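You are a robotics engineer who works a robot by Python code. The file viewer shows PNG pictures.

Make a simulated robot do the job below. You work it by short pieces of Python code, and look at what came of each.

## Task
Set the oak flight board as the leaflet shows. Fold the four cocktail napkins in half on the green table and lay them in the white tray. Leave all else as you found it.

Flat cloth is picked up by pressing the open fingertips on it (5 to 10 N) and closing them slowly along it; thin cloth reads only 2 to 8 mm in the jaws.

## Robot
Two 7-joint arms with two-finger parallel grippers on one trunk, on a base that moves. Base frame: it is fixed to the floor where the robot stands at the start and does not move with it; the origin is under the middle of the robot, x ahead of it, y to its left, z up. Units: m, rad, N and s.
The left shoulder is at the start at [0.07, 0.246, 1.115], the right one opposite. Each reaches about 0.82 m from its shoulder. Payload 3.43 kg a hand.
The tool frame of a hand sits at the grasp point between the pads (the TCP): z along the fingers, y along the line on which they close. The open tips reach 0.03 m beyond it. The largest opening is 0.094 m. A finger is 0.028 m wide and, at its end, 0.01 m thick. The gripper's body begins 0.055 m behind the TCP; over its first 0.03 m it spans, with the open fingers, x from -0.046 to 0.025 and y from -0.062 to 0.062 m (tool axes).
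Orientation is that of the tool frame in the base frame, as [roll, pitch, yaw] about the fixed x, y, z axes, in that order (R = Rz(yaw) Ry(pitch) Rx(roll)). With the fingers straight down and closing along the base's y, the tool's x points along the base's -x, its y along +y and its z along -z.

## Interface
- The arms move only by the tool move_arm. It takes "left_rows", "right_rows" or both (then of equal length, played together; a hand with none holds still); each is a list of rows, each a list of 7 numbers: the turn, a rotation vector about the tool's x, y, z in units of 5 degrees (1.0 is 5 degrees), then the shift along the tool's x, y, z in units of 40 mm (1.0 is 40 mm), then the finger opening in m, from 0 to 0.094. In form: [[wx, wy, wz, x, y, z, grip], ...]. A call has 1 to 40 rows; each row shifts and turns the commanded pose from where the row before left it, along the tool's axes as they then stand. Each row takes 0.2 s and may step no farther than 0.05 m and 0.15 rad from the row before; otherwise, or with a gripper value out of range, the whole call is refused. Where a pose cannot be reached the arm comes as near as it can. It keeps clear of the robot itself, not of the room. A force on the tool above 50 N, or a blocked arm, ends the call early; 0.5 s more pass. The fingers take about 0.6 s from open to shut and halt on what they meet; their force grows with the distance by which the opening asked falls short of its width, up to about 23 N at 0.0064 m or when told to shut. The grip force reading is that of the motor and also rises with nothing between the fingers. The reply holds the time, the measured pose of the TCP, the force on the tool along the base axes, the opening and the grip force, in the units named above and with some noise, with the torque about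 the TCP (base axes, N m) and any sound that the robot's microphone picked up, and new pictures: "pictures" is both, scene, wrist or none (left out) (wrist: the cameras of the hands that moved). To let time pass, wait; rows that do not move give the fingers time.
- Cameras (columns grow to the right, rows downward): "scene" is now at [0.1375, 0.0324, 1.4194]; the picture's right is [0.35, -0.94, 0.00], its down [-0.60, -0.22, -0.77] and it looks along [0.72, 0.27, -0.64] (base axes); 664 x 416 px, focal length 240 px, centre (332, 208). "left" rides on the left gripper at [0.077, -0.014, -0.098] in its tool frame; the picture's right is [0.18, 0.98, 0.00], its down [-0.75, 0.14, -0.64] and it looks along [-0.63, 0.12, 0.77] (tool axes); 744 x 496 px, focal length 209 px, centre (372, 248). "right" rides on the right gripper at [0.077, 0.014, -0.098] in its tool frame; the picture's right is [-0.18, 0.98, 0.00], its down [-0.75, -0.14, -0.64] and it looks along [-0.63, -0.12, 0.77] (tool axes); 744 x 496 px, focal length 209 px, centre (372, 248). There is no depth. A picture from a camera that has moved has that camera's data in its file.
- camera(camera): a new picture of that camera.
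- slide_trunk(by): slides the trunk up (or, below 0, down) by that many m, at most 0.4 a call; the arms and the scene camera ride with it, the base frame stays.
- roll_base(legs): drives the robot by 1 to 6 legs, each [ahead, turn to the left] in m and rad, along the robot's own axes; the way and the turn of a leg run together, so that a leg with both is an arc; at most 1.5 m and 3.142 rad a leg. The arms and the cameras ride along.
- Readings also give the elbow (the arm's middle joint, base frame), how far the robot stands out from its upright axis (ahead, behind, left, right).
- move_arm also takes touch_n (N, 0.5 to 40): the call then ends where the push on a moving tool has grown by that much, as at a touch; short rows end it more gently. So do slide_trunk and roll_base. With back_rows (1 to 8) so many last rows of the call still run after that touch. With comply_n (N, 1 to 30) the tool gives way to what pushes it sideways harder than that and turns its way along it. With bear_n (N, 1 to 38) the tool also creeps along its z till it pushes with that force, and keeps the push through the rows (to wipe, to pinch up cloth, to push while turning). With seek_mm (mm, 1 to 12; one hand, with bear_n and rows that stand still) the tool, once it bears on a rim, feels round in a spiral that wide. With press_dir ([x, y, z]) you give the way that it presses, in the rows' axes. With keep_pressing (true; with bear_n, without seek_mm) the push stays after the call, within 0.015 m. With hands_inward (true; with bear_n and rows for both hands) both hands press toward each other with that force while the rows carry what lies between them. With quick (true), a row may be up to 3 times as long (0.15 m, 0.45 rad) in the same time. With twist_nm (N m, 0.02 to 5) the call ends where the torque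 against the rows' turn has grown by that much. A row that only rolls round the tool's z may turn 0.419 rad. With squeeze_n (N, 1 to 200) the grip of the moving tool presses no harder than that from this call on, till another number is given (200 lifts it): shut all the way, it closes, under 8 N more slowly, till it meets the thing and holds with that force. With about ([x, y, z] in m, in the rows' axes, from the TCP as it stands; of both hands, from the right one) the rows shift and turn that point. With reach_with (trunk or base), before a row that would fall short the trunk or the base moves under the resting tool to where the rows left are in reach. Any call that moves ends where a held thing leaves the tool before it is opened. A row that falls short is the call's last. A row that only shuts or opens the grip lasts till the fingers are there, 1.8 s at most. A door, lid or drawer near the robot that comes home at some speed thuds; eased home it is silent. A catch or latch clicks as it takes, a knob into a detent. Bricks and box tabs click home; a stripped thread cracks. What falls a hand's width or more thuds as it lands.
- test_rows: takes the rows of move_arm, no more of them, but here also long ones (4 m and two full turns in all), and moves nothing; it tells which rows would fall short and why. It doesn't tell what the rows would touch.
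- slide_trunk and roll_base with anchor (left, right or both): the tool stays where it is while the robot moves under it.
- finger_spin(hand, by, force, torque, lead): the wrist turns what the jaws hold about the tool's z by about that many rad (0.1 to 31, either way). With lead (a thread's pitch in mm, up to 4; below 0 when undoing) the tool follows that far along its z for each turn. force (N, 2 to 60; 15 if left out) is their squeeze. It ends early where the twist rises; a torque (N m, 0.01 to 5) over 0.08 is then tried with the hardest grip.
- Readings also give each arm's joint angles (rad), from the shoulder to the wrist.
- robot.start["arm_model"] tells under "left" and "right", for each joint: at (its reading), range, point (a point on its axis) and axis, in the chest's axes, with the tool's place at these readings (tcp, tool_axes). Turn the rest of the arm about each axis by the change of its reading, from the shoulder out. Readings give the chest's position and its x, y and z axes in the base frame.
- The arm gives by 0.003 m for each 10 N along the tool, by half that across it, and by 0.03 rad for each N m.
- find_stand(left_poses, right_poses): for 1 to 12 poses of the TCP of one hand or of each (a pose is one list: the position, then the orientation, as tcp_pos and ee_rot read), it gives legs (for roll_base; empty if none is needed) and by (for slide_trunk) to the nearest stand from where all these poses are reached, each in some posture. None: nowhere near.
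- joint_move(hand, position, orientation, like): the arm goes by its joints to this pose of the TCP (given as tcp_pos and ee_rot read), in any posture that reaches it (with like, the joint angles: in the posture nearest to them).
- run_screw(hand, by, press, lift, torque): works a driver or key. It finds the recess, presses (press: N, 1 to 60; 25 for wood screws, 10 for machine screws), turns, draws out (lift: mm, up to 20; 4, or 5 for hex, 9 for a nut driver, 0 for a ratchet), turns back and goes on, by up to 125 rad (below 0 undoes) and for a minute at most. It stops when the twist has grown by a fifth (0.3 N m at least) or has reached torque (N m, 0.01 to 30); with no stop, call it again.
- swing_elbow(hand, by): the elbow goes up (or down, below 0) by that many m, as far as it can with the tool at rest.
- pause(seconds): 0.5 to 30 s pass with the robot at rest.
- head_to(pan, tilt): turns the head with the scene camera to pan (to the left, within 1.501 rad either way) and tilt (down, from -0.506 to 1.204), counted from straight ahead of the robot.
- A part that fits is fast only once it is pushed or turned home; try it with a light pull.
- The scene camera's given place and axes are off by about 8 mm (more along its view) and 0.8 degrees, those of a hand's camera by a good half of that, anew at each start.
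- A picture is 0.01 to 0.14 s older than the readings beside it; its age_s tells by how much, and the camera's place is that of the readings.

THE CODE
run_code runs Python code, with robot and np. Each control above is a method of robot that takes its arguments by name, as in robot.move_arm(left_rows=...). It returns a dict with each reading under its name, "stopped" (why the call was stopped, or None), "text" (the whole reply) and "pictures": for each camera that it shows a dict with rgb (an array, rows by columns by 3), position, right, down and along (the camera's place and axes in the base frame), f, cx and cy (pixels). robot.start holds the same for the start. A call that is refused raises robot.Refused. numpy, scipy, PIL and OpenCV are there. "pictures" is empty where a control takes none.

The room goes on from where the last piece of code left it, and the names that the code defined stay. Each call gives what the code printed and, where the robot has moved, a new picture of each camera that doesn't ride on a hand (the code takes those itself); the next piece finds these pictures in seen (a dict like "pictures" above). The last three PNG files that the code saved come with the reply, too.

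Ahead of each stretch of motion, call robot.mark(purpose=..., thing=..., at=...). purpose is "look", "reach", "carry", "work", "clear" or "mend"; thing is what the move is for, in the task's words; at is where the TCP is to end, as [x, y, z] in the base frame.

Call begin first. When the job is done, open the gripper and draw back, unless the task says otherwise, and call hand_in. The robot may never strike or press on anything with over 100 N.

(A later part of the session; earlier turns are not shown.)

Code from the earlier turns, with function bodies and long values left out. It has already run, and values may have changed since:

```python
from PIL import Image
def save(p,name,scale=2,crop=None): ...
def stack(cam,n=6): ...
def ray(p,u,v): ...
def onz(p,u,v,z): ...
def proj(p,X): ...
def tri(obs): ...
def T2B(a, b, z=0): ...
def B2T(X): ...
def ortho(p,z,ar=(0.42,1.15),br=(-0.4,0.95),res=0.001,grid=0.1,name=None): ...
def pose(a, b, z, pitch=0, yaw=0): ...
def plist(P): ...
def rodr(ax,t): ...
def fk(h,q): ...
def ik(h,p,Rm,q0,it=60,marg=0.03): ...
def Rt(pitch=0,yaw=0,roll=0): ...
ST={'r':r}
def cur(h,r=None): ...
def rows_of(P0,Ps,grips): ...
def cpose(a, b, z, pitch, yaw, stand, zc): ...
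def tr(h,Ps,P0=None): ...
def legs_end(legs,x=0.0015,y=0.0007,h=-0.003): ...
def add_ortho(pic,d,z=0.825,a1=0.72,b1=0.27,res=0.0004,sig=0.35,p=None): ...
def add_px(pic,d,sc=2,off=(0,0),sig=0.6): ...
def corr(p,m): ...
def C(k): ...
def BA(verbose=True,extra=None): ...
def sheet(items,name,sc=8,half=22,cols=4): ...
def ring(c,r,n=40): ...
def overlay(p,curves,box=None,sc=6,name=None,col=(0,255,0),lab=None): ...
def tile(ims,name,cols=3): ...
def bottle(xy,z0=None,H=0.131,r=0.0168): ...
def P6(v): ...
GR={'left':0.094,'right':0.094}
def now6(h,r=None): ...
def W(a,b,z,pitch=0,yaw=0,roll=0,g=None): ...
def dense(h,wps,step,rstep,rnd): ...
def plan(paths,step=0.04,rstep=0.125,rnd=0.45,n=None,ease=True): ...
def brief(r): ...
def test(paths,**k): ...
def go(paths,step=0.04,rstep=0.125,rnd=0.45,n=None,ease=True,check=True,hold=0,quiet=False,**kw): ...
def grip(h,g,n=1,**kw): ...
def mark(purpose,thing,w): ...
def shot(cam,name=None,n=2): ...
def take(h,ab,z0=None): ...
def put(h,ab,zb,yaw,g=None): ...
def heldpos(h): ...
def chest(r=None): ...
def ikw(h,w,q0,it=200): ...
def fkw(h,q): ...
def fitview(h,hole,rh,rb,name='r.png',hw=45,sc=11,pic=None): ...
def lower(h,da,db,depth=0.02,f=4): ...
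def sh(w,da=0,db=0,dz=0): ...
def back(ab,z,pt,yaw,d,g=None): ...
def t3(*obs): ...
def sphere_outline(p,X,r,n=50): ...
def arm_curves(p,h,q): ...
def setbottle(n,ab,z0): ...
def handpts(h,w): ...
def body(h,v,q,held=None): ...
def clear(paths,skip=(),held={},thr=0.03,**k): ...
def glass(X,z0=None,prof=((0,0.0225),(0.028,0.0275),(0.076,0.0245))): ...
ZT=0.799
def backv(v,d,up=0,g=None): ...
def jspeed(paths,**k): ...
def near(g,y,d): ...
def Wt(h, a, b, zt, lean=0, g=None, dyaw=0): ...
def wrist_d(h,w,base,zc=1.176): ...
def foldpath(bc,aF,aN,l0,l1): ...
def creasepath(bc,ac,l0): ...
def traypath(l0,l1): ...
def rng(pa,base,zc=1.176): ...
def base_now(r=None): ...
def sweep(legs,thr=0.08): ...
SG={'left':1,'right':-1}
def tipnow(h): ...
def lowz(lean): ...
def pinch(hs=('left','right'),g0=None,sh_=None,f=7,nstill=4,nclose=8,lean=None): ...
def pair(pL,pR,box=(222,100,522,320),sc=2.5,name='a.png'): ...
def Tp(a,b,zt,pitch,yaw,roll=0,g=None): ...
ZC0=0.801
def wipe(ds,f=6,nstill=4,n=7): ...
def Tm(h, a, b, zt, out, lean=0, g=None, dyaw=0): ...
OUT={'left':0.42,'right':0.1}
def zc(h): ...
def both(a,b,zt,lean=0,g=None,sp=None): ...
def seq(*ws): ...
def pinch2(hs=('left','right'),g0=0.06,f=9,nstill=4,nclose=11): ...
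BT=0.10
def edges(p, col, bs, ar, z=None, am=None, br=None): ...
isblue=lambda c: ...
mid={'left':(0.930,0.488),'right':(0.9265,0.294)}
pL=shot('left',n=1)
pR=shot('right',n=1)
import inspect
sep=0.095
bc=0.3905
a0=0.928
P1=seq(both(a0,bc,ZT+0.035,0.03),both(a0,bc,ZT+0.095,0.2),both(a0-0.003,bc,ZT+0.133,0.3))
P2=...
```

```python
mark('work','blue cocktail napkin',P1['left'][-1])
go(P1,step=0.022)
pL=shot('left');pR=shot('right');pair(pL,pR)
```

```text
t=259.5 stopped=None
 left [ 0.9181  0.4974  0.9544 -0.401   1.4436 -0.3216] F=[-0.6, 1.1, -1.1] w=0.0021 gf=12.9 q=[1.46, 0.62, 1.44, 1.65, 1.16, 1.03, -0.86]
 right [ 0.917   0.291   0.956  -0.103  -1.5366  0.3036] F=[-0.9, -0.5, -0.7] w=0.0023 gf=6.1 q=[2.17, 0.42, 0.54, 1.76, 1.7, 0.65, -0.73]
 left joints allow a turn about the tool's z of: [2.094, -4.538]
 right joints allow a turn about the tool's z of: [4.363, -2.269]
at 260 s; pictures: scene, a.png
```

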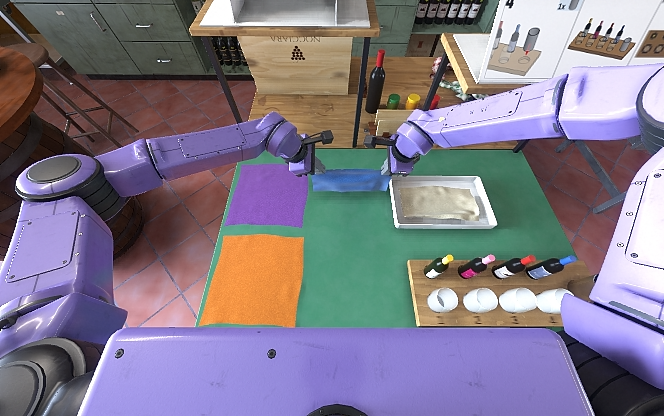

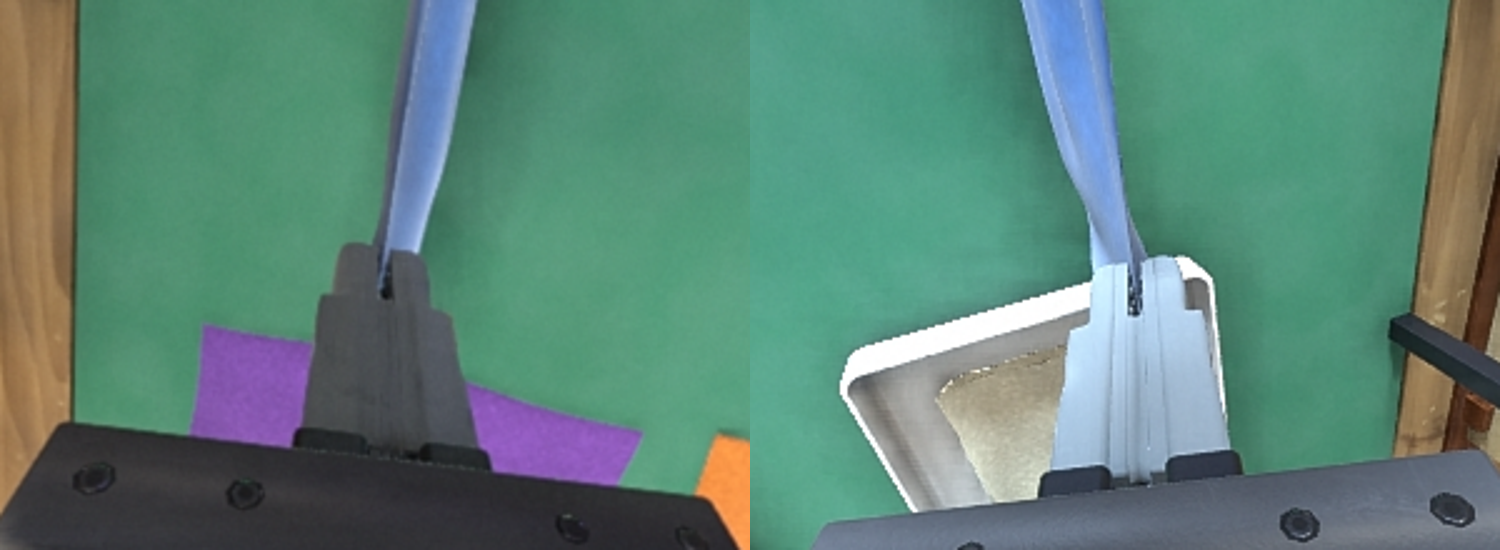

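```python
print(ST['r']['t'] if 't' in ST['r'] else '',tipnow('left'),tipnow('right'),GR,sep,bc)
P2=seq(both(a0-0.018,bc,ZT+0.105,0.3),both(a0-0.06,bc,ZT+0.055,0.32),both(a0-0.105,bc,ZT+0.014,0.35))
clear(P2,step=0.018);jspeed(P2,step=0.018)
pL=shot('left');pR=shot('right');pair(pL,pR)
```

```text
259.5 [0.9261 0.4852 0.9282] [0.9259 0.2943 0.9275] {'left': 0.0, 'right': 0.0} 0.095 0.3905
left 10 rows {}
right 10 rows {'trayF': (0.029, 9, 'hand'), 'trayL': (0.028, 9, 'hand')}
between arms 0.049
every row is in reach
left max joint step [0.03 0.01 0.02 0.03 0.08 0.03 0.06] end [ 1.22  0.72  1.31  1.9   0.63  0.85 -0.41] j4max 1.9 j6min 0.85
right max joint step [0.04 0.03 0.03 0.03 0.18 0.06 0.17] end [1.99 0.38 0.43 2.02 0.7  0.57 0.31] j4max 2.02 j6min 0.41
at 260 s; pictures: scene, a.png
```

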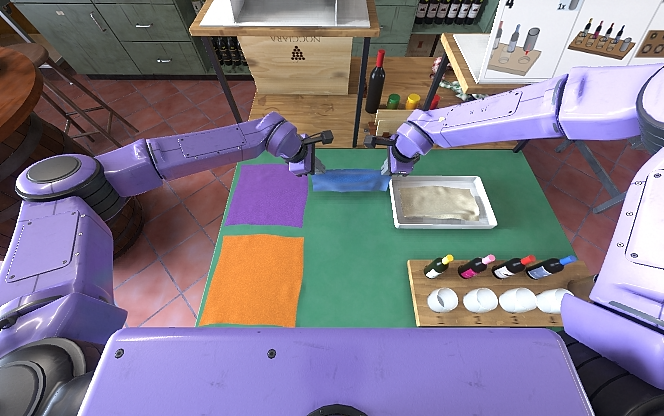

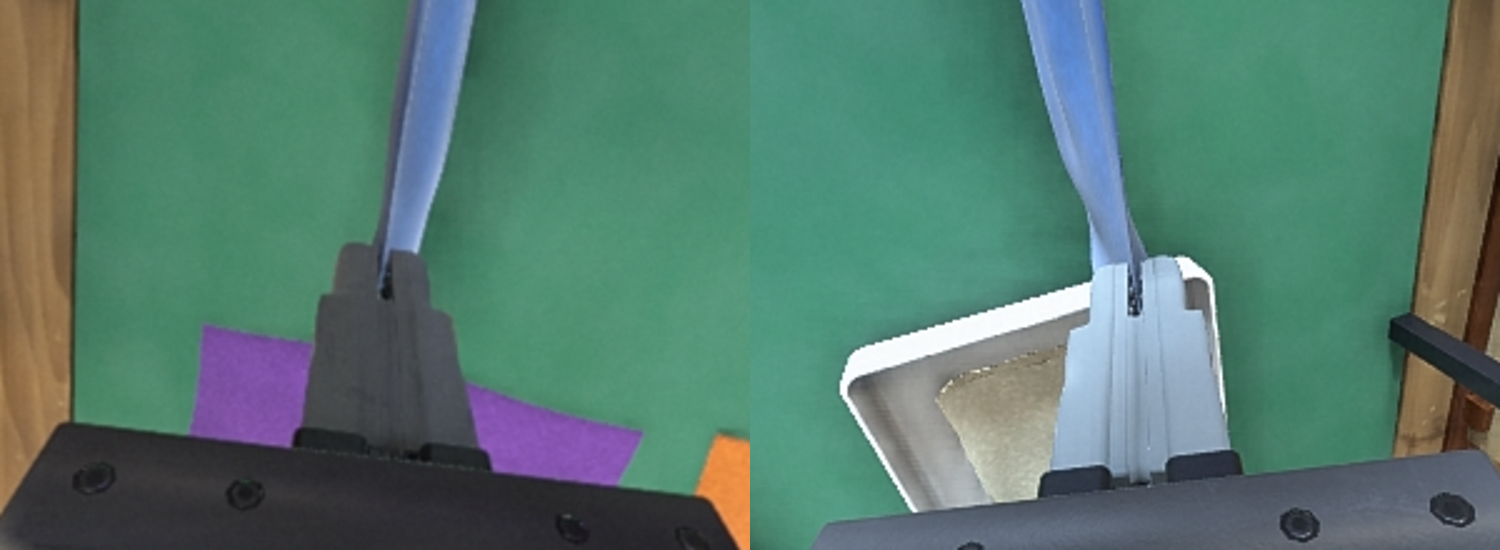

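```python
mark('work','blue cocktail napkin',P2['left'][-1])
go(P2,step=0.018)
pL=shot('left');pR=shot('right');pair(pL,pR)
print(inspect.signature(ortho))
ortho(pL,ZT+0.003,ar=(0.75,1.05),br=(0.22,0.56),name='b.png')
```

```text
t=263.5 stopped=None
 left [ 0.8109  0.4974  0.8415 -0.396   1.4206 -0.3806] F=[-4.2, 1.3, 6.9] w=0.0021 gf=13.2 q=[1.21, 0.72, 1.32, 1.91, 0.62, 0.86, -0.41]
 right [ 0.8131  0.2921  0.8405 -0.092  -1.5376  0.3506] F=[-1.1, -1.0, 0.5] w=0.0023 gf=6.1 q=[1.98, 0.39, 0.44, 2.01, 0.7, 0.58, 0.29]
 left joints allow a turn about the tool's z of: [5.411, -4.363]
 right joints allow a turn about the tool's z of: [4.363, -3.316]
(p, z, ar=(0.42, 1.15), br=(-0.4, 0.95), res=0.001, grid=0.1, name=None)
at 263 s; pictures: scene, a.png, b.png
```

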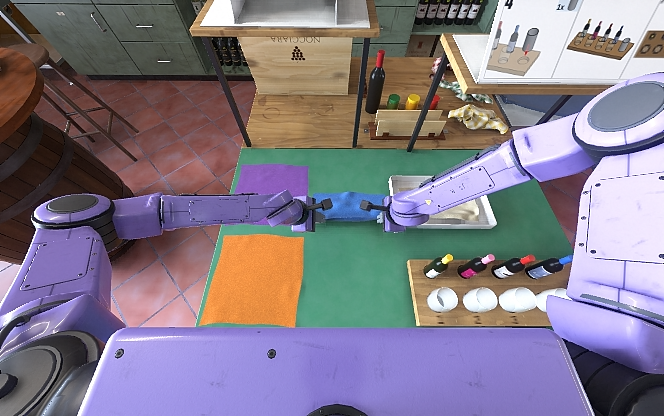

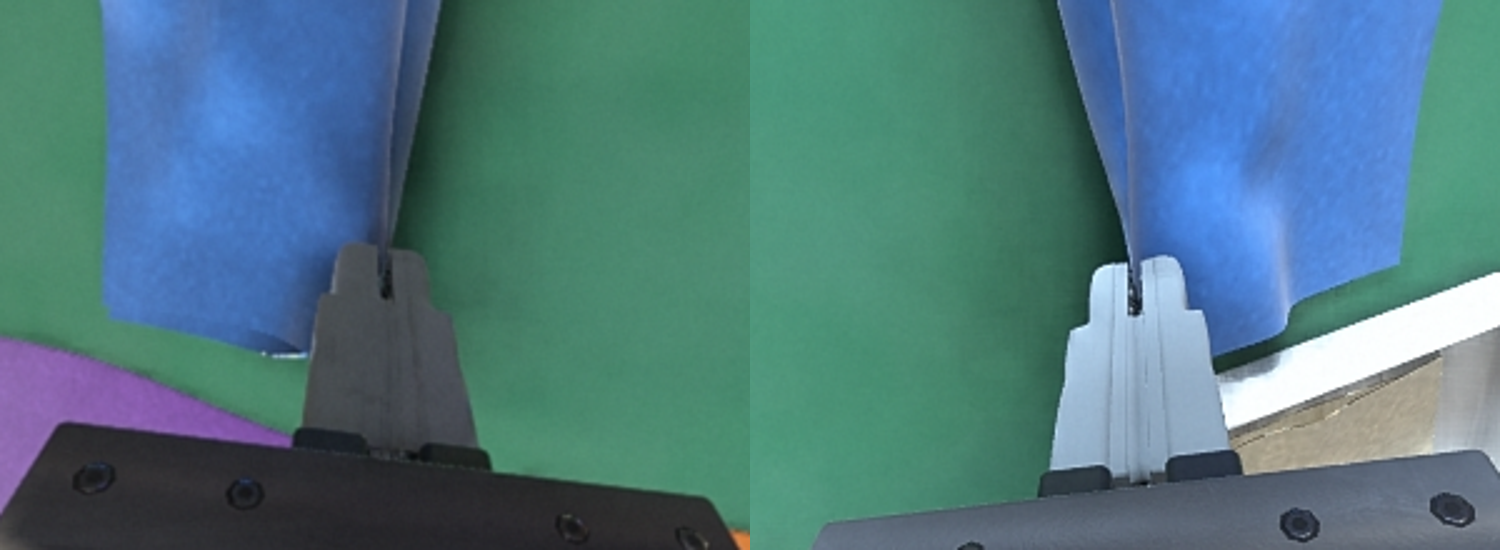

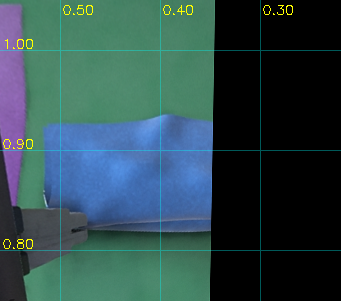

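```python
dz=0.006
P3=seq(both(0.86,bc,ZT+0.07,0.38),both(0.875,bc-0.01,ZT+0.16,0.48),both(0.87,0.27,ZT+0.17,0.57),both(0.885,BT+0.01,ZT+0.164,0.65),both(0.942,BT,ZT+0.128+dz,0.65))
clear(P3,step=0.025);jspeed(P3,step=0.025)
```

```text
left 21 rows {}
right 21 rows {'trayL': (0.029, 0, 'hand')}
between arms 0.049
every row is in reach
left max joint step [0.05 0.09 0.02 0.15 0.06 0.07 0.07] end [ 1.34 -0.29  1.46  0.93  0.61  0.96 -0.47] j4max 1.99 j6min 0.86
right max joint step [0.12 0.06 0.07 0.1  0.11 0.07 0.06] end [ 2.42  0.72 -0.16  1.71  0.94 -0.14 -0.03] j4max 2.21 j6min -0.14
at 263 s; pictures: scene
```

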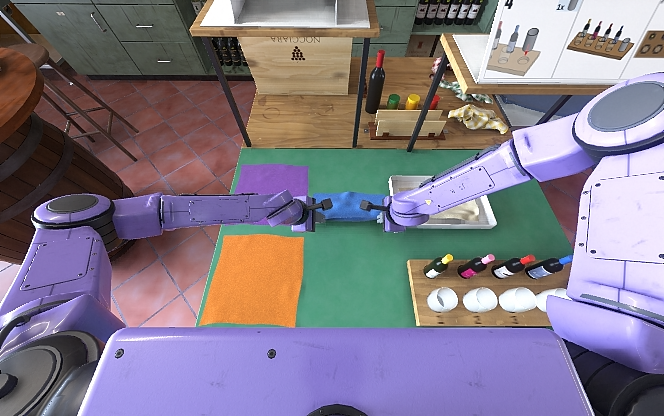

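```python
mark('carry','blue cocktail napkin',both(0.841,BT,ZT+0.026,0.35)['left'])
go(P3,step=0.025)
pL=shot('left');pR=shot('right');pair(pL,pR)
```

```text
t=268.9 stopped=None
 left [ 0.9276  0.2072  0.9508 -0.33    1.3066 -0.6916] F=[-1.1, 2.0, -1.5] w=0.0021 gf=12.9 q=[1.33, -0.29, 1.45, 0.92, 0.61, 0.95, -0.47]
 right [ 0.9233  0.002   0.9569 -0.077  -1.5156  0.6526] F=[-1.4, -2.4, 0.9] w=0.0023 gf=6.2 q=[2.44, 0.72, -0.16, 1.72, 0.94, -0.13, -0.03]
 left joints allow a turn about the tool's z of: [2.793, -2.269]
 right joints allow a turn about the tool's z of: [3.316, -5.061]
at 269 s; pictures: scene, a.png
```

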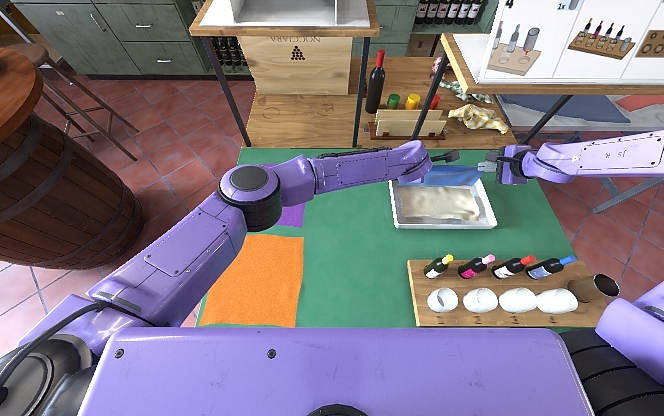

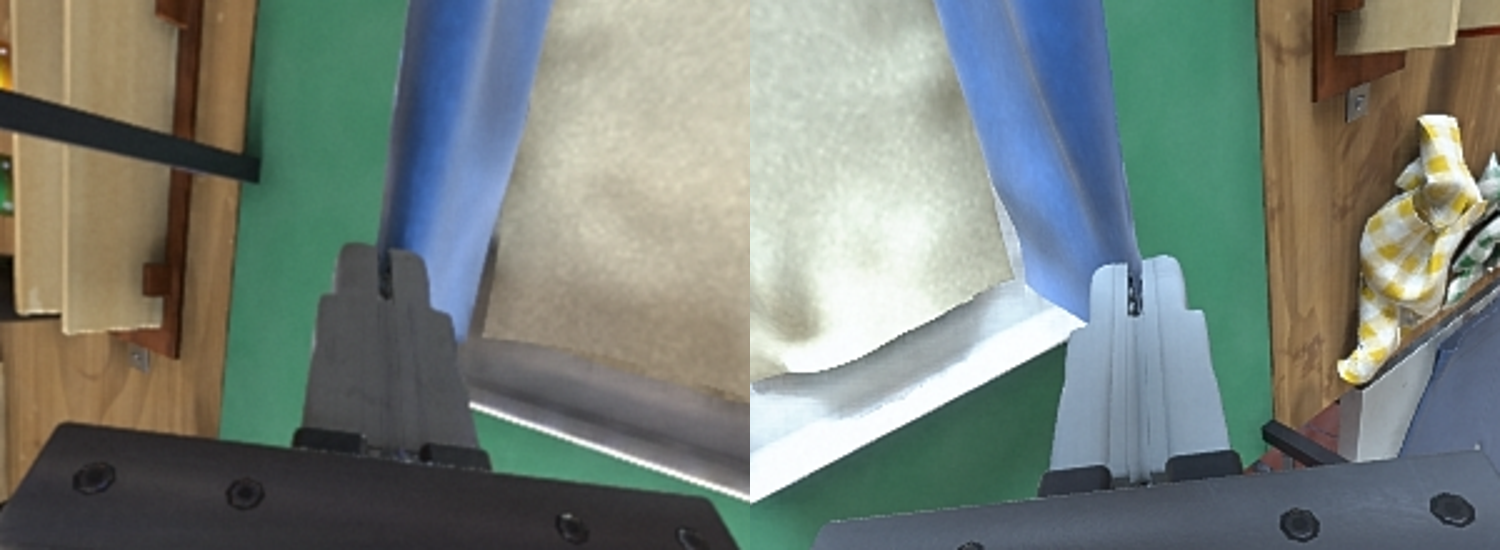

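```python
ortho(pL,ZT+0.008,ar=(0.78,1.05),br=(-0.08,0.3),res=0.0006,grid=0.05,name='a.png')
ortho(pR,ZT+0.008,ar=(0.78,1.05),br=(-0.08,0.3),res=0.0006,grid=0.05,name='b.png')
ps=shot('scene',n=4)
from PIL import Image
Image.fromarray(np.asarray(ps['rgb']).astype('uint8')[135:240,375:525]).resize((1050,735),Image.BICUBIC).save('c.png')
```

```text
at 269 s; pictures: a.png, b.png, c.png
```

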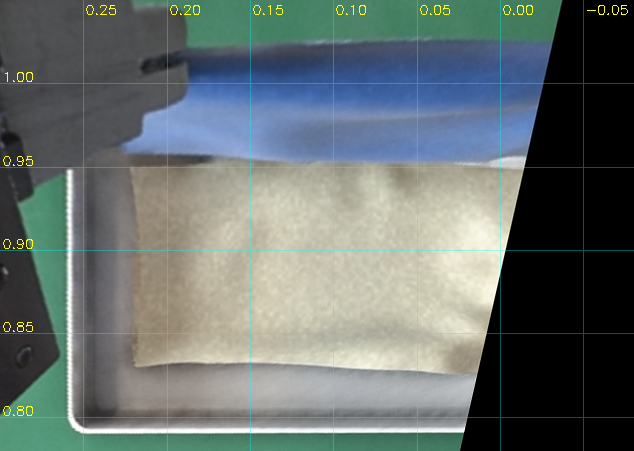

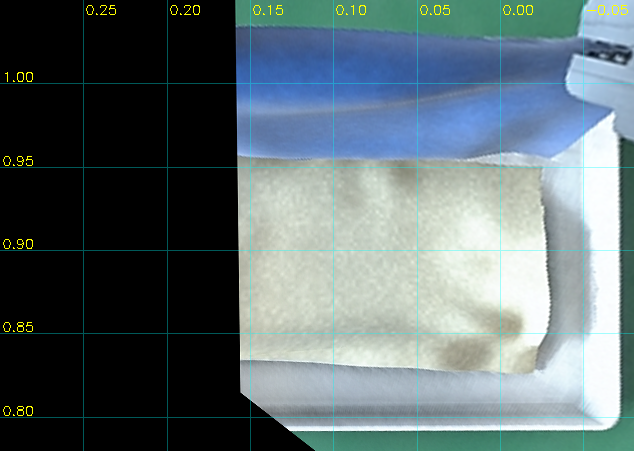

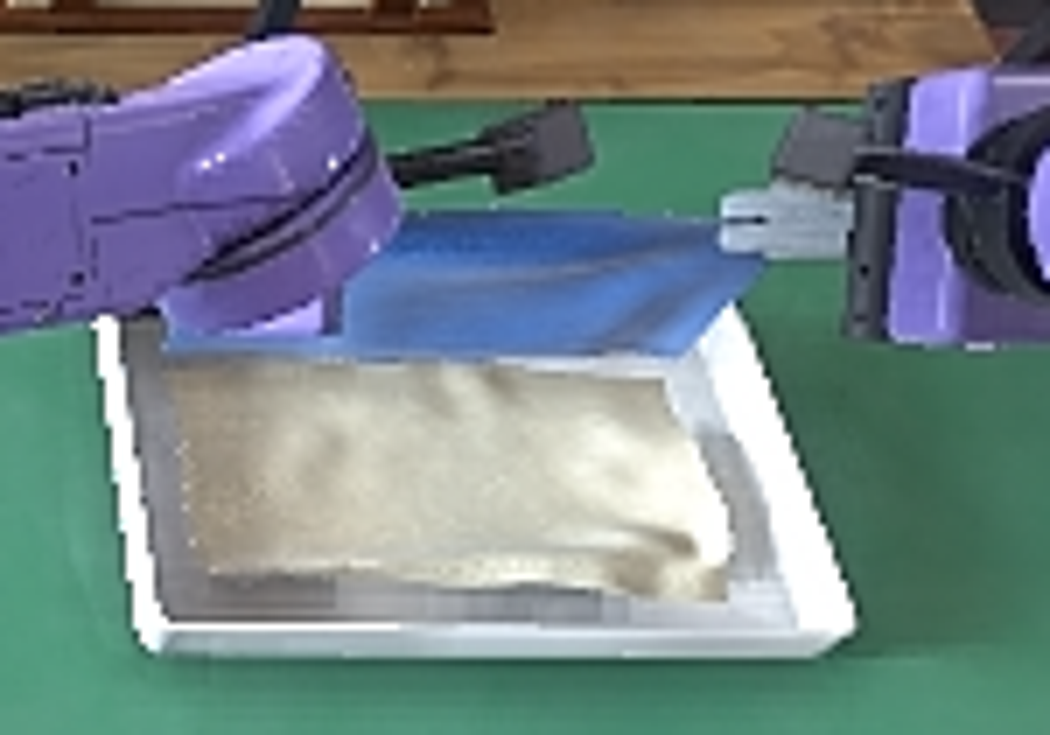

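```python
P4=seq(both(0.931,BT-0.002,ZT+0.108,0.6),both(0.892,BT-0.003,ZT+0.066,0.48),both(0.840,BT-0.003,ZT+0.028,0.35))
clear(P4,step=0.016,skip=('tray',))
go(P4,step=0.016)
pL=shot('left');pR=shot('right');pair(pL,pR)
```

```text
left 10 rows {}
right 10 rows {}
between arms 0.048
every row is in reach
t=272.0 stopped=None
 left [ 0.8306  0.2038  0.8528 -0.396   1.4206 -0.3806] F=[0.0, 1.8, -0.5] w=0.0021 gf=13.2 q=[1.16, -0.28, 1.4, 1.0, 0.7, 0.99, -0.42]
 right [ 0.83   -0.0019  0.8561 -0.092  -1.5326  0.3556] F=[-0.6, -1.1, 0.6] w=0.0023 gf=6.2 q=[2.24, 0.64, -0.26, 1.76, 0.92, -0.21, 0.08]
 left joints allow a turn about the tool's z of: [2.793, -1.92]
 right joints allow a turn about the tool's z of: [3.142, -5.061]
at 272 s; pictures: scene, a.png
```

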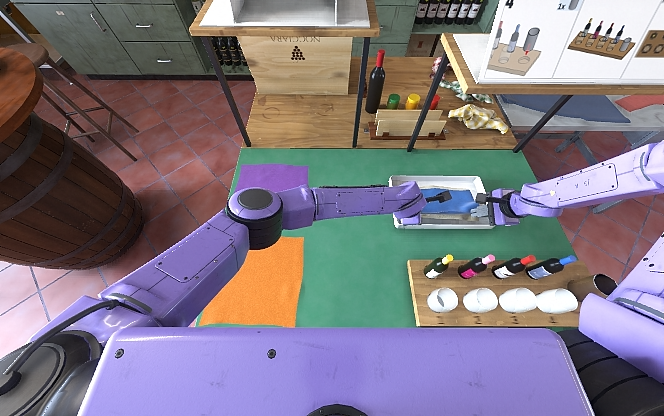

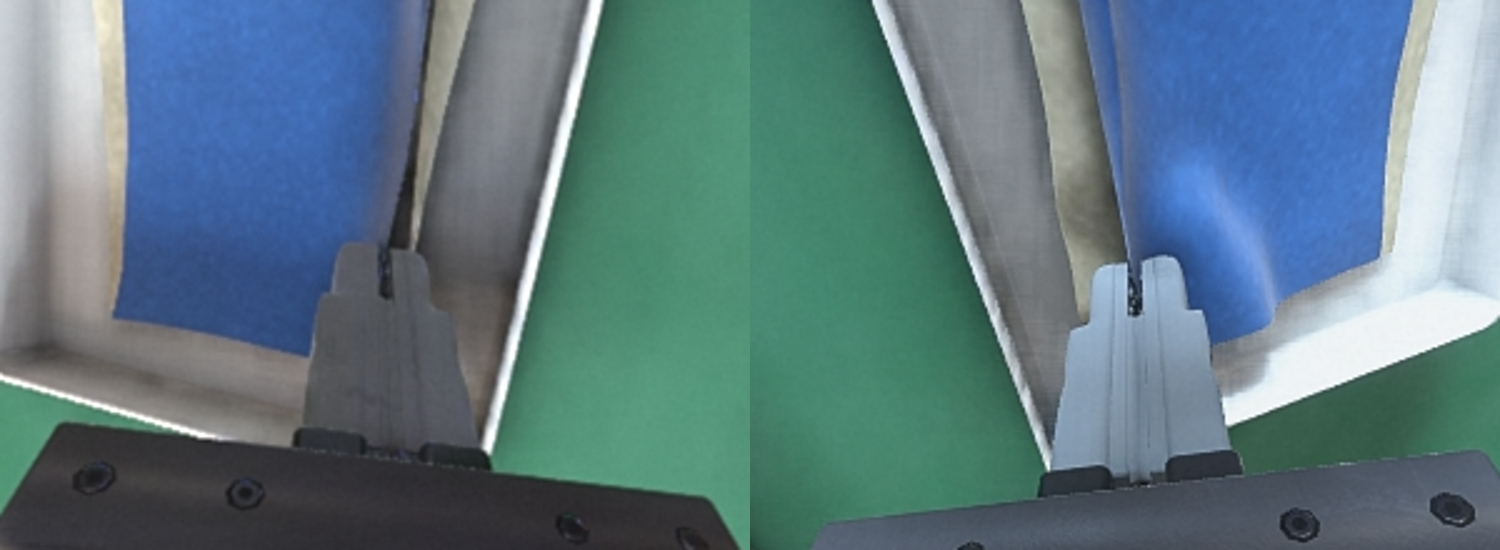

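```python
mid={'left':(0.6425,0.7635),'right':(0.640,0.5705)}
P5=seq(both(0.836,BT,ZT+0.06,0.35,g=0.026,sp=sep+0.008),both(0.845,BT+0.02,ZT+0.115,0.35,g=0.04,sp=sep+0.008),both(0.80,0.38,ZT+0.125,0.2,g=0.06,sp=sep+0.005),both(0.665,0.63,ZT+0.075,0.03,g=0.06,sp=sep+0.002))
for h in SG: P5[h].append(Tm(h,*mid[h],zc(h)+0.025,OUT[h],g=0.06))
clear(P5,step=0.035,skip=('tray',));jspeed(P5,step=0.035)
```

```text
left 22 rows {}
right 22 rows {}
between arms 0.051
right hand would fall short: row 17, 18, 19, 20, 21, 22 (row 17: the arm would meet the robot's body; short by 0.01 m and 0.0 rad; the last pose is in reach with the trunk moved by -0.35 m; with reach_with the robot looks for a place from which the rows are in reach)
left max joint step [0.07 0.12 0.04 0.13 0.06 0.06 0.13] end [ 1.22  1.76  1.25  2.24  1.38  0.97 -1.53] j4max 2.36 j6min 0.97
right max joint step [0.13 0.11 0.1  0.08 0.45 0.07 0.51] end [ 2.08 -0.37  0.73  1.78 -0.57 -0.46  2.97] j4max 2.2 j6min -0.46
at 272 s; pictures: scene
```

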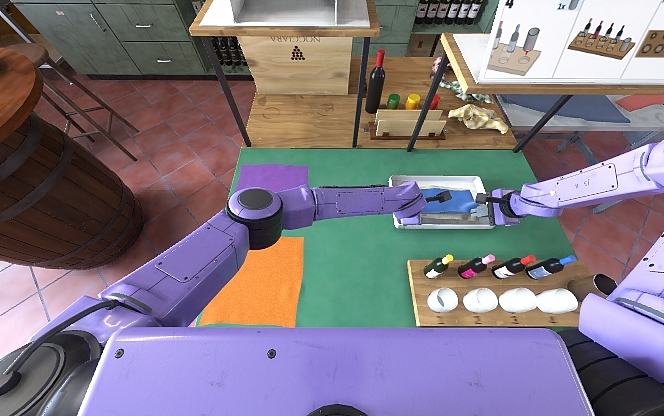

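```python
def both2(a,b,zt,lean=0,g=None,sp=None,o=(0.42,0.1)): return {h:Tm(h,a,b+SG[h]*(sp or sep),zt,oo,lean,g) for h,oo in zip(('left','right'),o)}
def toO(o):
    om=((o[0]+0.42)/2,(o[1]+0.1)/2)
    P=seq(both(0.836,BT,ZT+0.06,0.35,g=0.026,sp=sep+0.008),both(0.845,BT+0.02,ZT+0.115,0.35,g=0.04,sp=sep+0.008),both2(0.80,0.38,ZT+0.125,0.2,g=0.06,sp=sep+0.005,o=om),both2(0.665,0.63,ZT+0.075,0.03,g=0.06,sp=sep+0.002,o=o))
    for h,oo in zip(('left','right'),o): P[h].append(Tm(h,*mid[h],ZC0+0.014*np.sin(oo)+0.025,oo,g=0.06))
    return P
for o in [(0.3,0.3),(0.2,0.42),(0.15,0.55),(0.15,0.7)]:
    print(o);P=toO(o);clear(P,step=0.035,skip=('tray',));jspeed(P,step=0.035)
```

```text
(0.3, 0.3)
left 22 rows {}
right 22 rows {}
between arms 0.058
right hand would fall short: row 19, 20, 21, 22 (row 19: the arm would meet the robot's body; short by 0.033 m and 0.017 rad; the last pose is in reach with the trunk moved by -0.35 m; with reach_with the robot looks for a place from which the rows are in reach)
left max joint step [0.07 0.11 0.04 0.13 0.04 0.06 0.12] end [ 1.29  1.73  1.19  2.3   1.15  1.05 -1.35] j4max 2.39 j6min 0.99
right max joint step [0.13 0.09 0.08 0.09 1.49 0.06 1.5 ] end [ 2.12 -0.37  0.7   1.89 -0.7  -0.17  2.97] j4max 2.22 j6min -0.36
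(0.2, 0.42)
left 21 rows {}
right 21 rows {}
between arms 0.058
every row is in reach
left max joint step [0.07 0.12 0.04 0.13 0.03 0.07 0.11] end [ 1.35  1.7   1.13  2.34  0.97  1.14 -1.23] j4max 2.42 j6min 0.99
right max joint step [0.1  0.1  0.1  0.07 0.06 0.1  0.08] end [ 1.9  -0.17  0.8   1.97  0.99  0.4   0.78] j4max 2.24 j6min -0.36
(0.15, 0.55)
left 21 rows {}
right 21 rows {}
between arms 0.058
every row is in reach
left max joint step [0.07 0.12 0.04 0.13 0.03 0.07 0.1 ] end [ 1.39  1.68  1.1   2.36  0.89  1.19 -1.17] j4max 2.43 j6min 0.99
right max joint step [0.12 0.1  0.13 0.07 0.1  0.15 0.08] end [1.67 0.08 0.89 2.02 0.71 0.53 0.67] j4max 2.25 j6min -0.36
(0.15, 0.7)
left 21 rows {}
right 21 rows {}
between arms 0.058
every row is in reach
left max joint step [0.07 0.12 0.04 0.13 0.03 0.07 0.1 ] end [ 1.39  1.68  1.1   2.36  0.89  1.19 -1.17] j4max 2.43 j6min 0.99
right max joint step [0.15 0.1  0.16 0.07 0.13 0.16 0.09] end [1.44 0.3  0.99 2.05 0.53 0.55 0.54] j4max 2.25 j6min -0.37
at 272 s; pictures: scene
```

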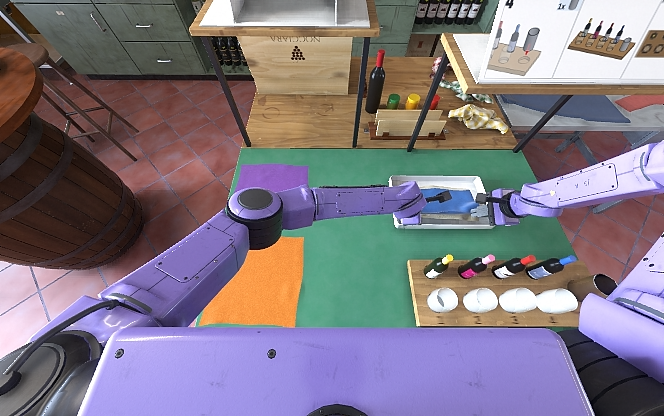

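```python
o=(0.15,0.46)
P5=toO(o)
# test whole way incl. descent
Pt={h:P5[h]+[Tm(h,*mid[h],ZC0+0.014*np.sin(oo)-0.003,oo,g=0.06)] for h,oo in zip(('left','right'),o)}
clear(Pt,step=0.035,skip=('tray','table'))
t=robot.test_rows(**plan(Pt,step=0.035)[0])
assert not any('fall short' in k for k in t)
mark('clear','blue cocktail napkin',P5['left'][1])
ST['r']=robot.move_arm(left_rows=[[0]*6+[0.026]],right_rows=[[0]*6+[0.026]]);GR['left']=GR['right']=0.026
pL=shot('left');pR=shot('right');pair(pL,pR,) 
print(ST['r']['left_width'],ST['r']['right_width'])
```

```text
left 22 rows {}
right 22 rows {}
between arms 0.058
every row is in reach
0.0261 0.0263
at 273 s; pictures: scene, a.png
```

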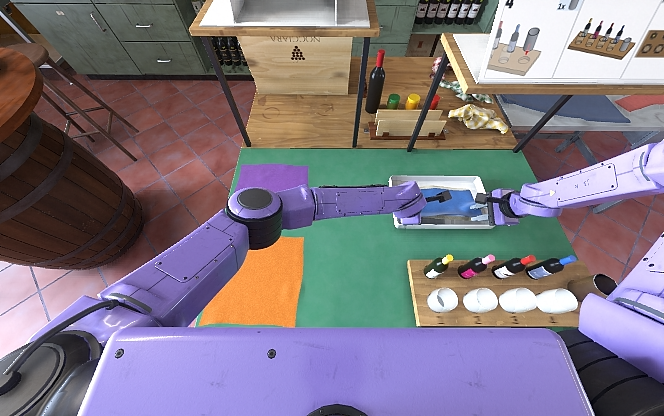

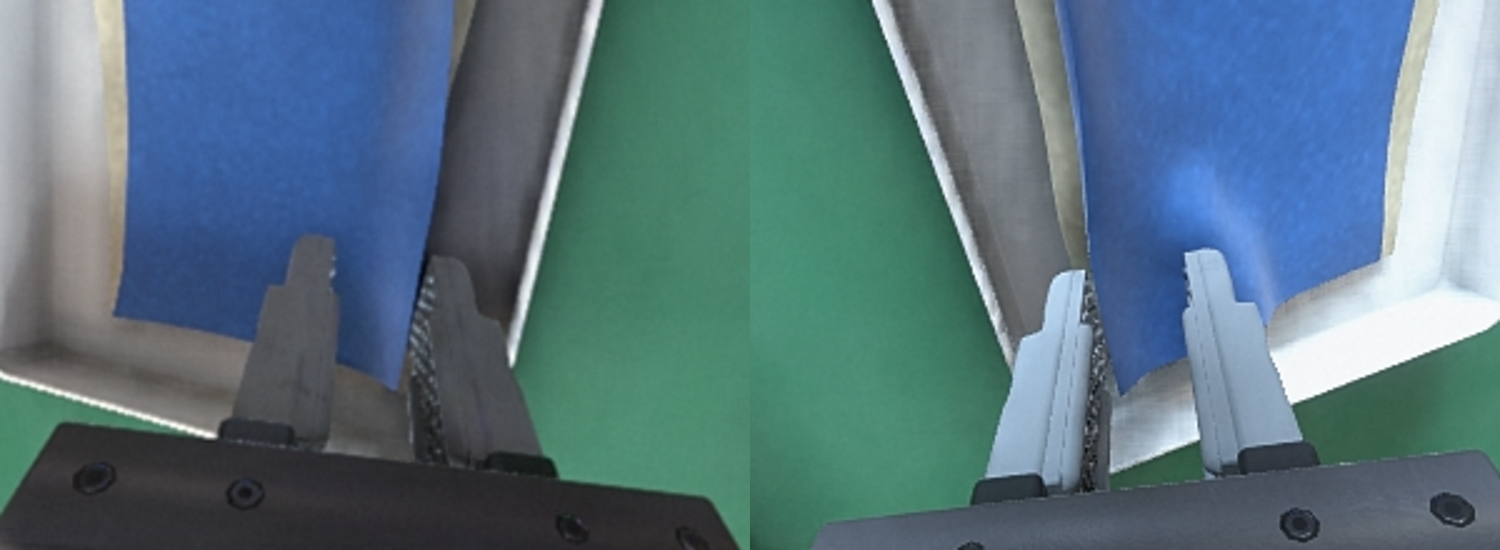

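```python
mark('reach','orange cocktail napkin',P5['left'][-1])
go(P5,step=0.035)
OUT.update(left=o[0],right=o[1])
pL=shot('left');pR=shot('right')
ortho(pL,ZT+0.002,ar=(0.47,0.81),br=(0.5,0.84),res=0.0006,grid=0.05,name='a.png')
ortho(pR,ZT+0.002,ar=(0.47,0.81),br=(0.5,0.84),res=0.0006,grid=0.05,name='b.png')
print(tipnow('left'),tipnow('right'))
```

```text
t=277.7 stopped=None
 left [ 0.644   0.7686  0.8579 -0.147   1.5656 -0.0036] F=[0.1, 0.1, 0.6] w=0.0601 gf=0.1 q=[1.38, 1.68, 1.12, 2.36, 0.89, 1.19, -1.18]
 right [ 0.6388  0.5575  0.8604 -0.457  -1.5726 -0.0016] F=[-0.2, -0.8, -0.3] w=0.0601 gf=0.1 q=[1.84, -0.09, 0.82, 1.99, 0.89, 0.45, 0.76]
 left joints allow a turn about the tool's z of: [1.745, -4.189]
 right joints allow a turn about the tool's z of: [4.363, -1.745]
[0.6441 0.7642 0.8282] [0.6388 0.5708 0.8335]
at 278 s; pictures: scene, a.png, b.png
```

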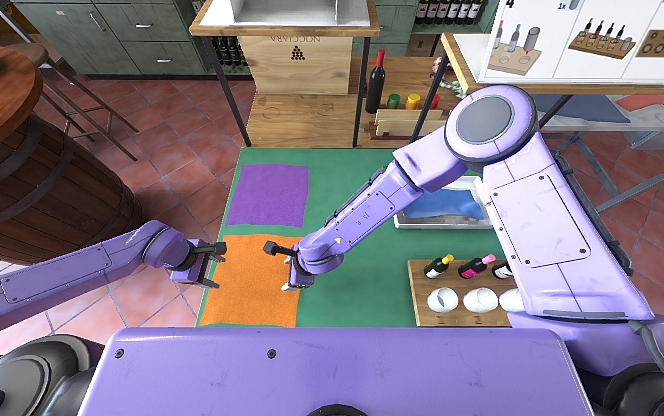

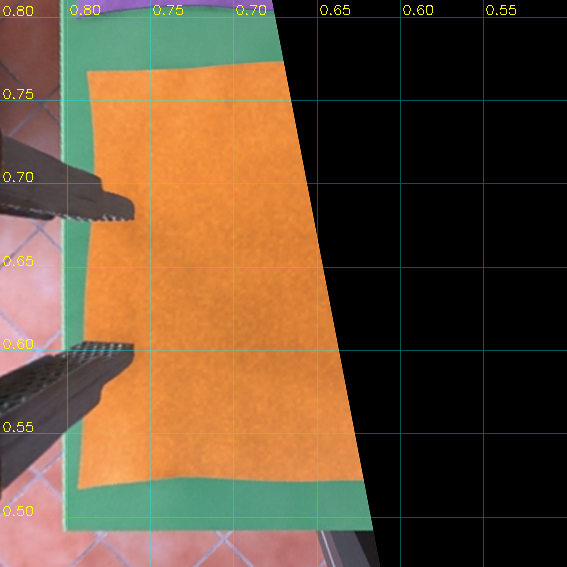

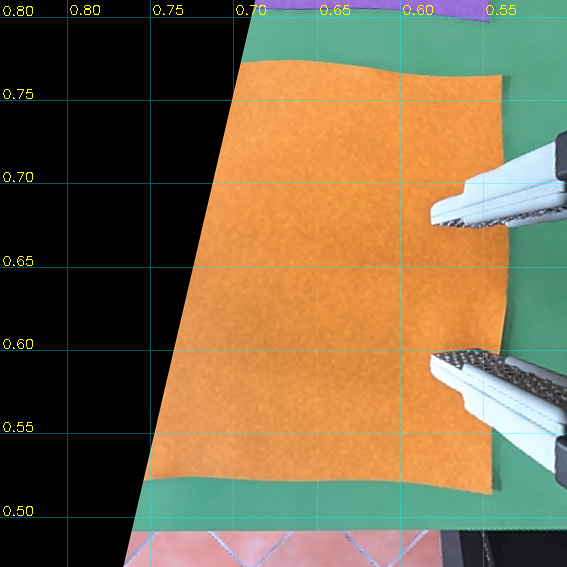

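```python
mid={'left':(0.6440,0.760),'right':(0.6415,0.567)}
Pd={h:[Tm(h,*mid[h],zc(h)+0.003,OUT[h],g=0.06)] for h in SG}
mark('reach','orange cocktail napkin',Pd['left'][-1])
go(Pd,step=0.009)
print(tipnow('left'),tipnow('right'))
mark('work','orange cocktail napkin',Pd['left'][-1])
pinch2(f=8,nclose=8)
pL=shot('left');pR=shot('right');pair(pL,pR)
ps=shot('scene',n=4)
Image.fromarray(np.asarray(ps['rgb']).astype('uint8')[135:240,375:525]).resize((1050,735),Image.BICUBIC).save('c.png')
```

```text
t=279.1 stopped=None
 left [ 0.6444  0.7647  0.836  -0.152   1.5746  0.0036] F=[-0.1, 0.8, 0.5] w=0.0601 gf=0.0 q=[1.35, 1.61, 1.07, 2.31, 0.88, 1.12, -1.11]
 right [ 0.6418  0.553   0.8374 -0.468  -1.5716  0.0004] F=[-0.1, -1.0, -0.1] w=0.0601 gf=0.1 q=[1.75, -0.07, 0.79, 1.95, 0.8, 0.45, 0.78]
 left joints allow a turn about the tool's z of: [1.745, -4.014]
 right joints allow a turn about the tool's z of: [4.363, -1.745]
[0.6443 0.7602 0.8063] [0.6418 0.5666 0.8106]
t=288.8 stopped=None
 left [ 0.6435  0.763   0.833  -0.152   1.5776 -0.0016] F=[0.1, 1.3, 5.8] w=0.0022 gf=11.2 q=[1.35, 1.6, 1.06, 2.31, 0.87, 1.1, -1.09]
 right [ 0.6409  0.5545  0.8344 -0.466  -1.5656  0.0036] F=[-0.6, 1.2, 0.4] w=0.0113 gf=22.4 q=[1.74, -0.08, 0.79, 1.94, 0.79, 0.46, 0.78]
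 left_mean force: [-1.15, 1.51, 7.5]
 right_mean force: [-0.32, -2.41, 7.4]
 left joints allow a turn about the tool's z of: [1.92, -4.014]
 right joints allow a turn about the tool's z of: [4.363, -1.745]
{'left': array([0.6436, 0.7585, 0.8033]), 'right': array([0.6409, 0.568 , 0.8076])}
at 289 s; pictures: scene, a.png, c.png
```

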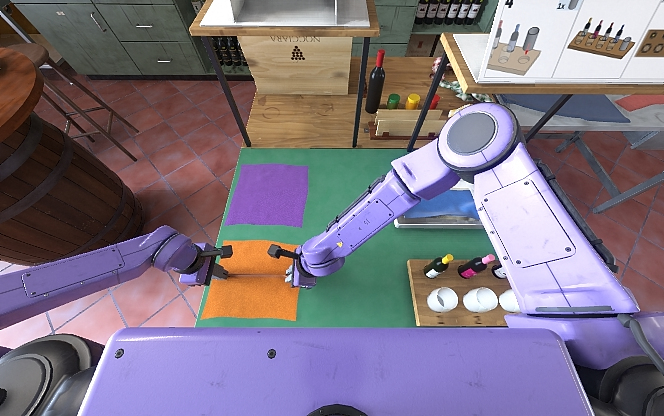

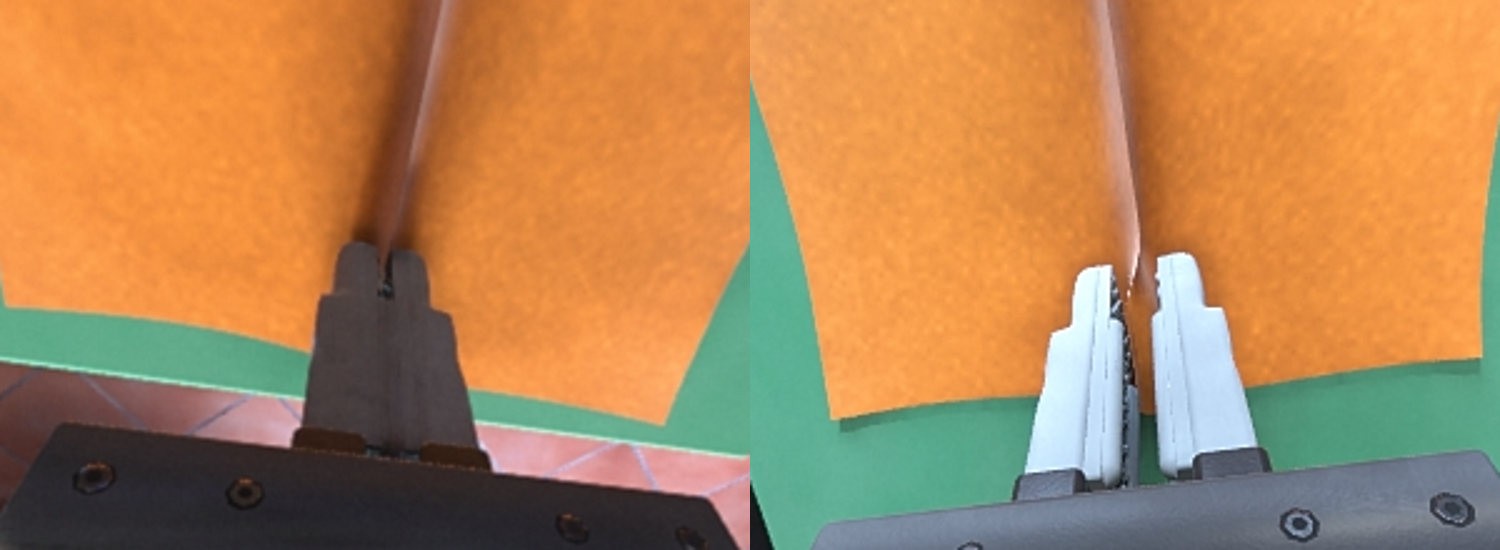

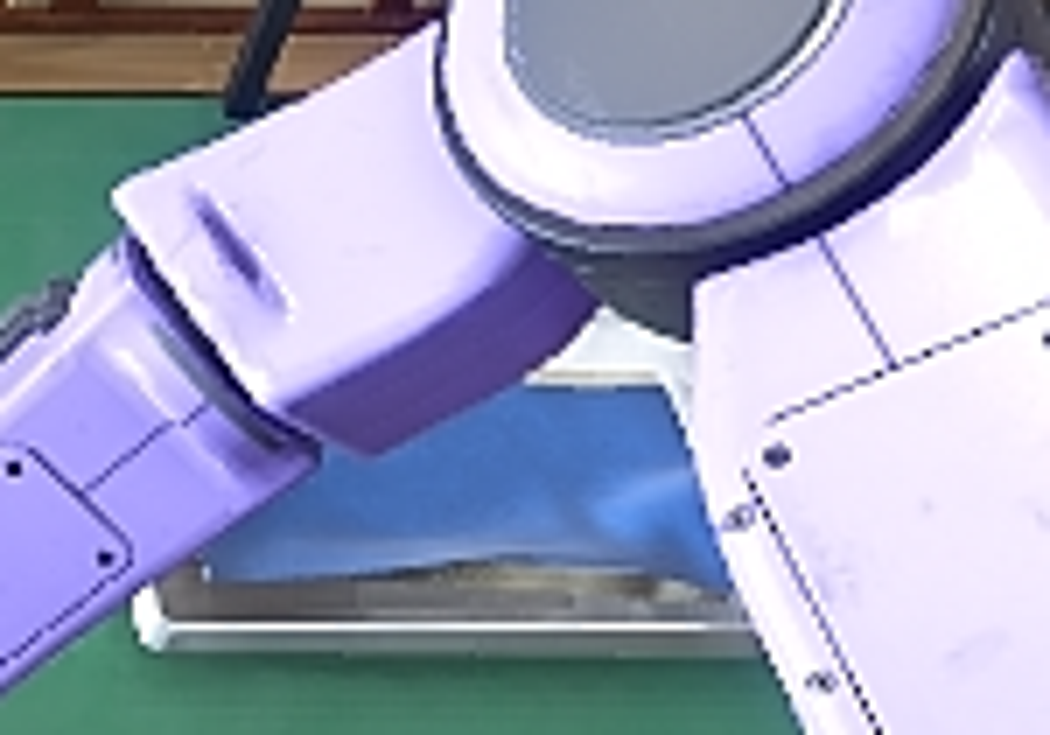

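```python
r=robot.camera(camera='right');print(r['text'])
pR=shot('right',n=6)
Image.fromarray(np.asarray(pR['rgb']).astype('uint8')[200:400,280:480]).resize((1000,1000),Image.BICUBIC).save('a.png')
```

```text
taken
at 289 s; pictures: a.png
```

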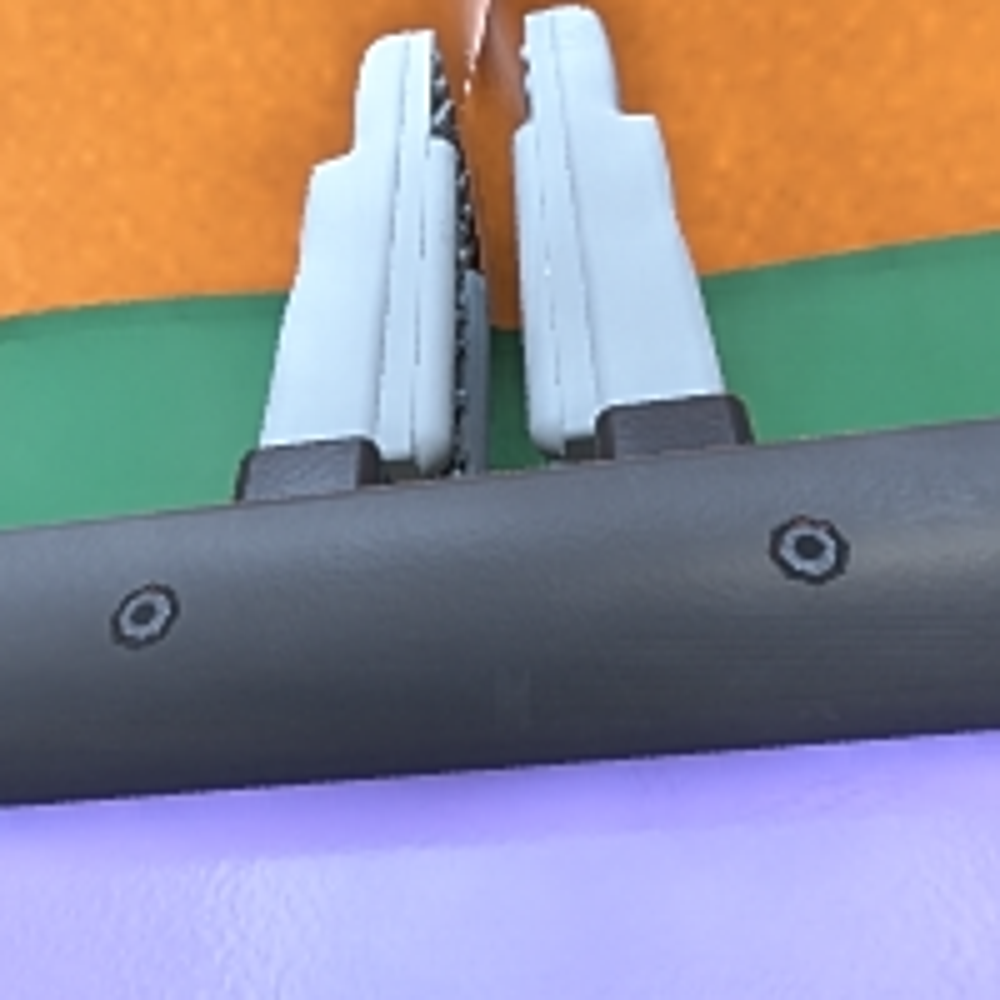

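```python
tl,tr=tipnow('left'),tipnow('right');bc=(tl[1]+tr[1])/2;sep=(tl[1]-tr[1])/2;print(bc,sep)
Pa=seq(both(0.643,bc,ZT+0.035,0.0))
mark('work','orange cocktail napkin',both(0.76,bc,ZT+0.135,0.15)['left'])
go(Pa,step=0.012)
pL=shot('left');pR=shot('right');pair(pL,pR)
```

```text
0.6632520505934969 0.09522843742590686
t=290.6 stopped=None
 left [ 0.6434  0.7635  0.861  -0.152   1.5686 -0.0004] F=[-0.7, 0.2, -0.3] w=0.0022 gf=11.3 q=[1.4, 1.67, 1.1, 2.37, 0.89, 1.2, -1.17]
 right [ 0.6444  0.556   0.8596 -0.459  -1.5706 -0.0066] F=[-0.3, -0.4, -0.7] w=0.0113 gf=22.5 q=[1.84, -0.09, 0.81, 1.98, 0.93, 0.42, 0.74]
 left joints allow a turn about the tool's z of: [1.745, -4.189]
 right joints allow a turn about the tool's z of: [4.363, -1.745]
at 291 s; pictures: scene, a.png
```

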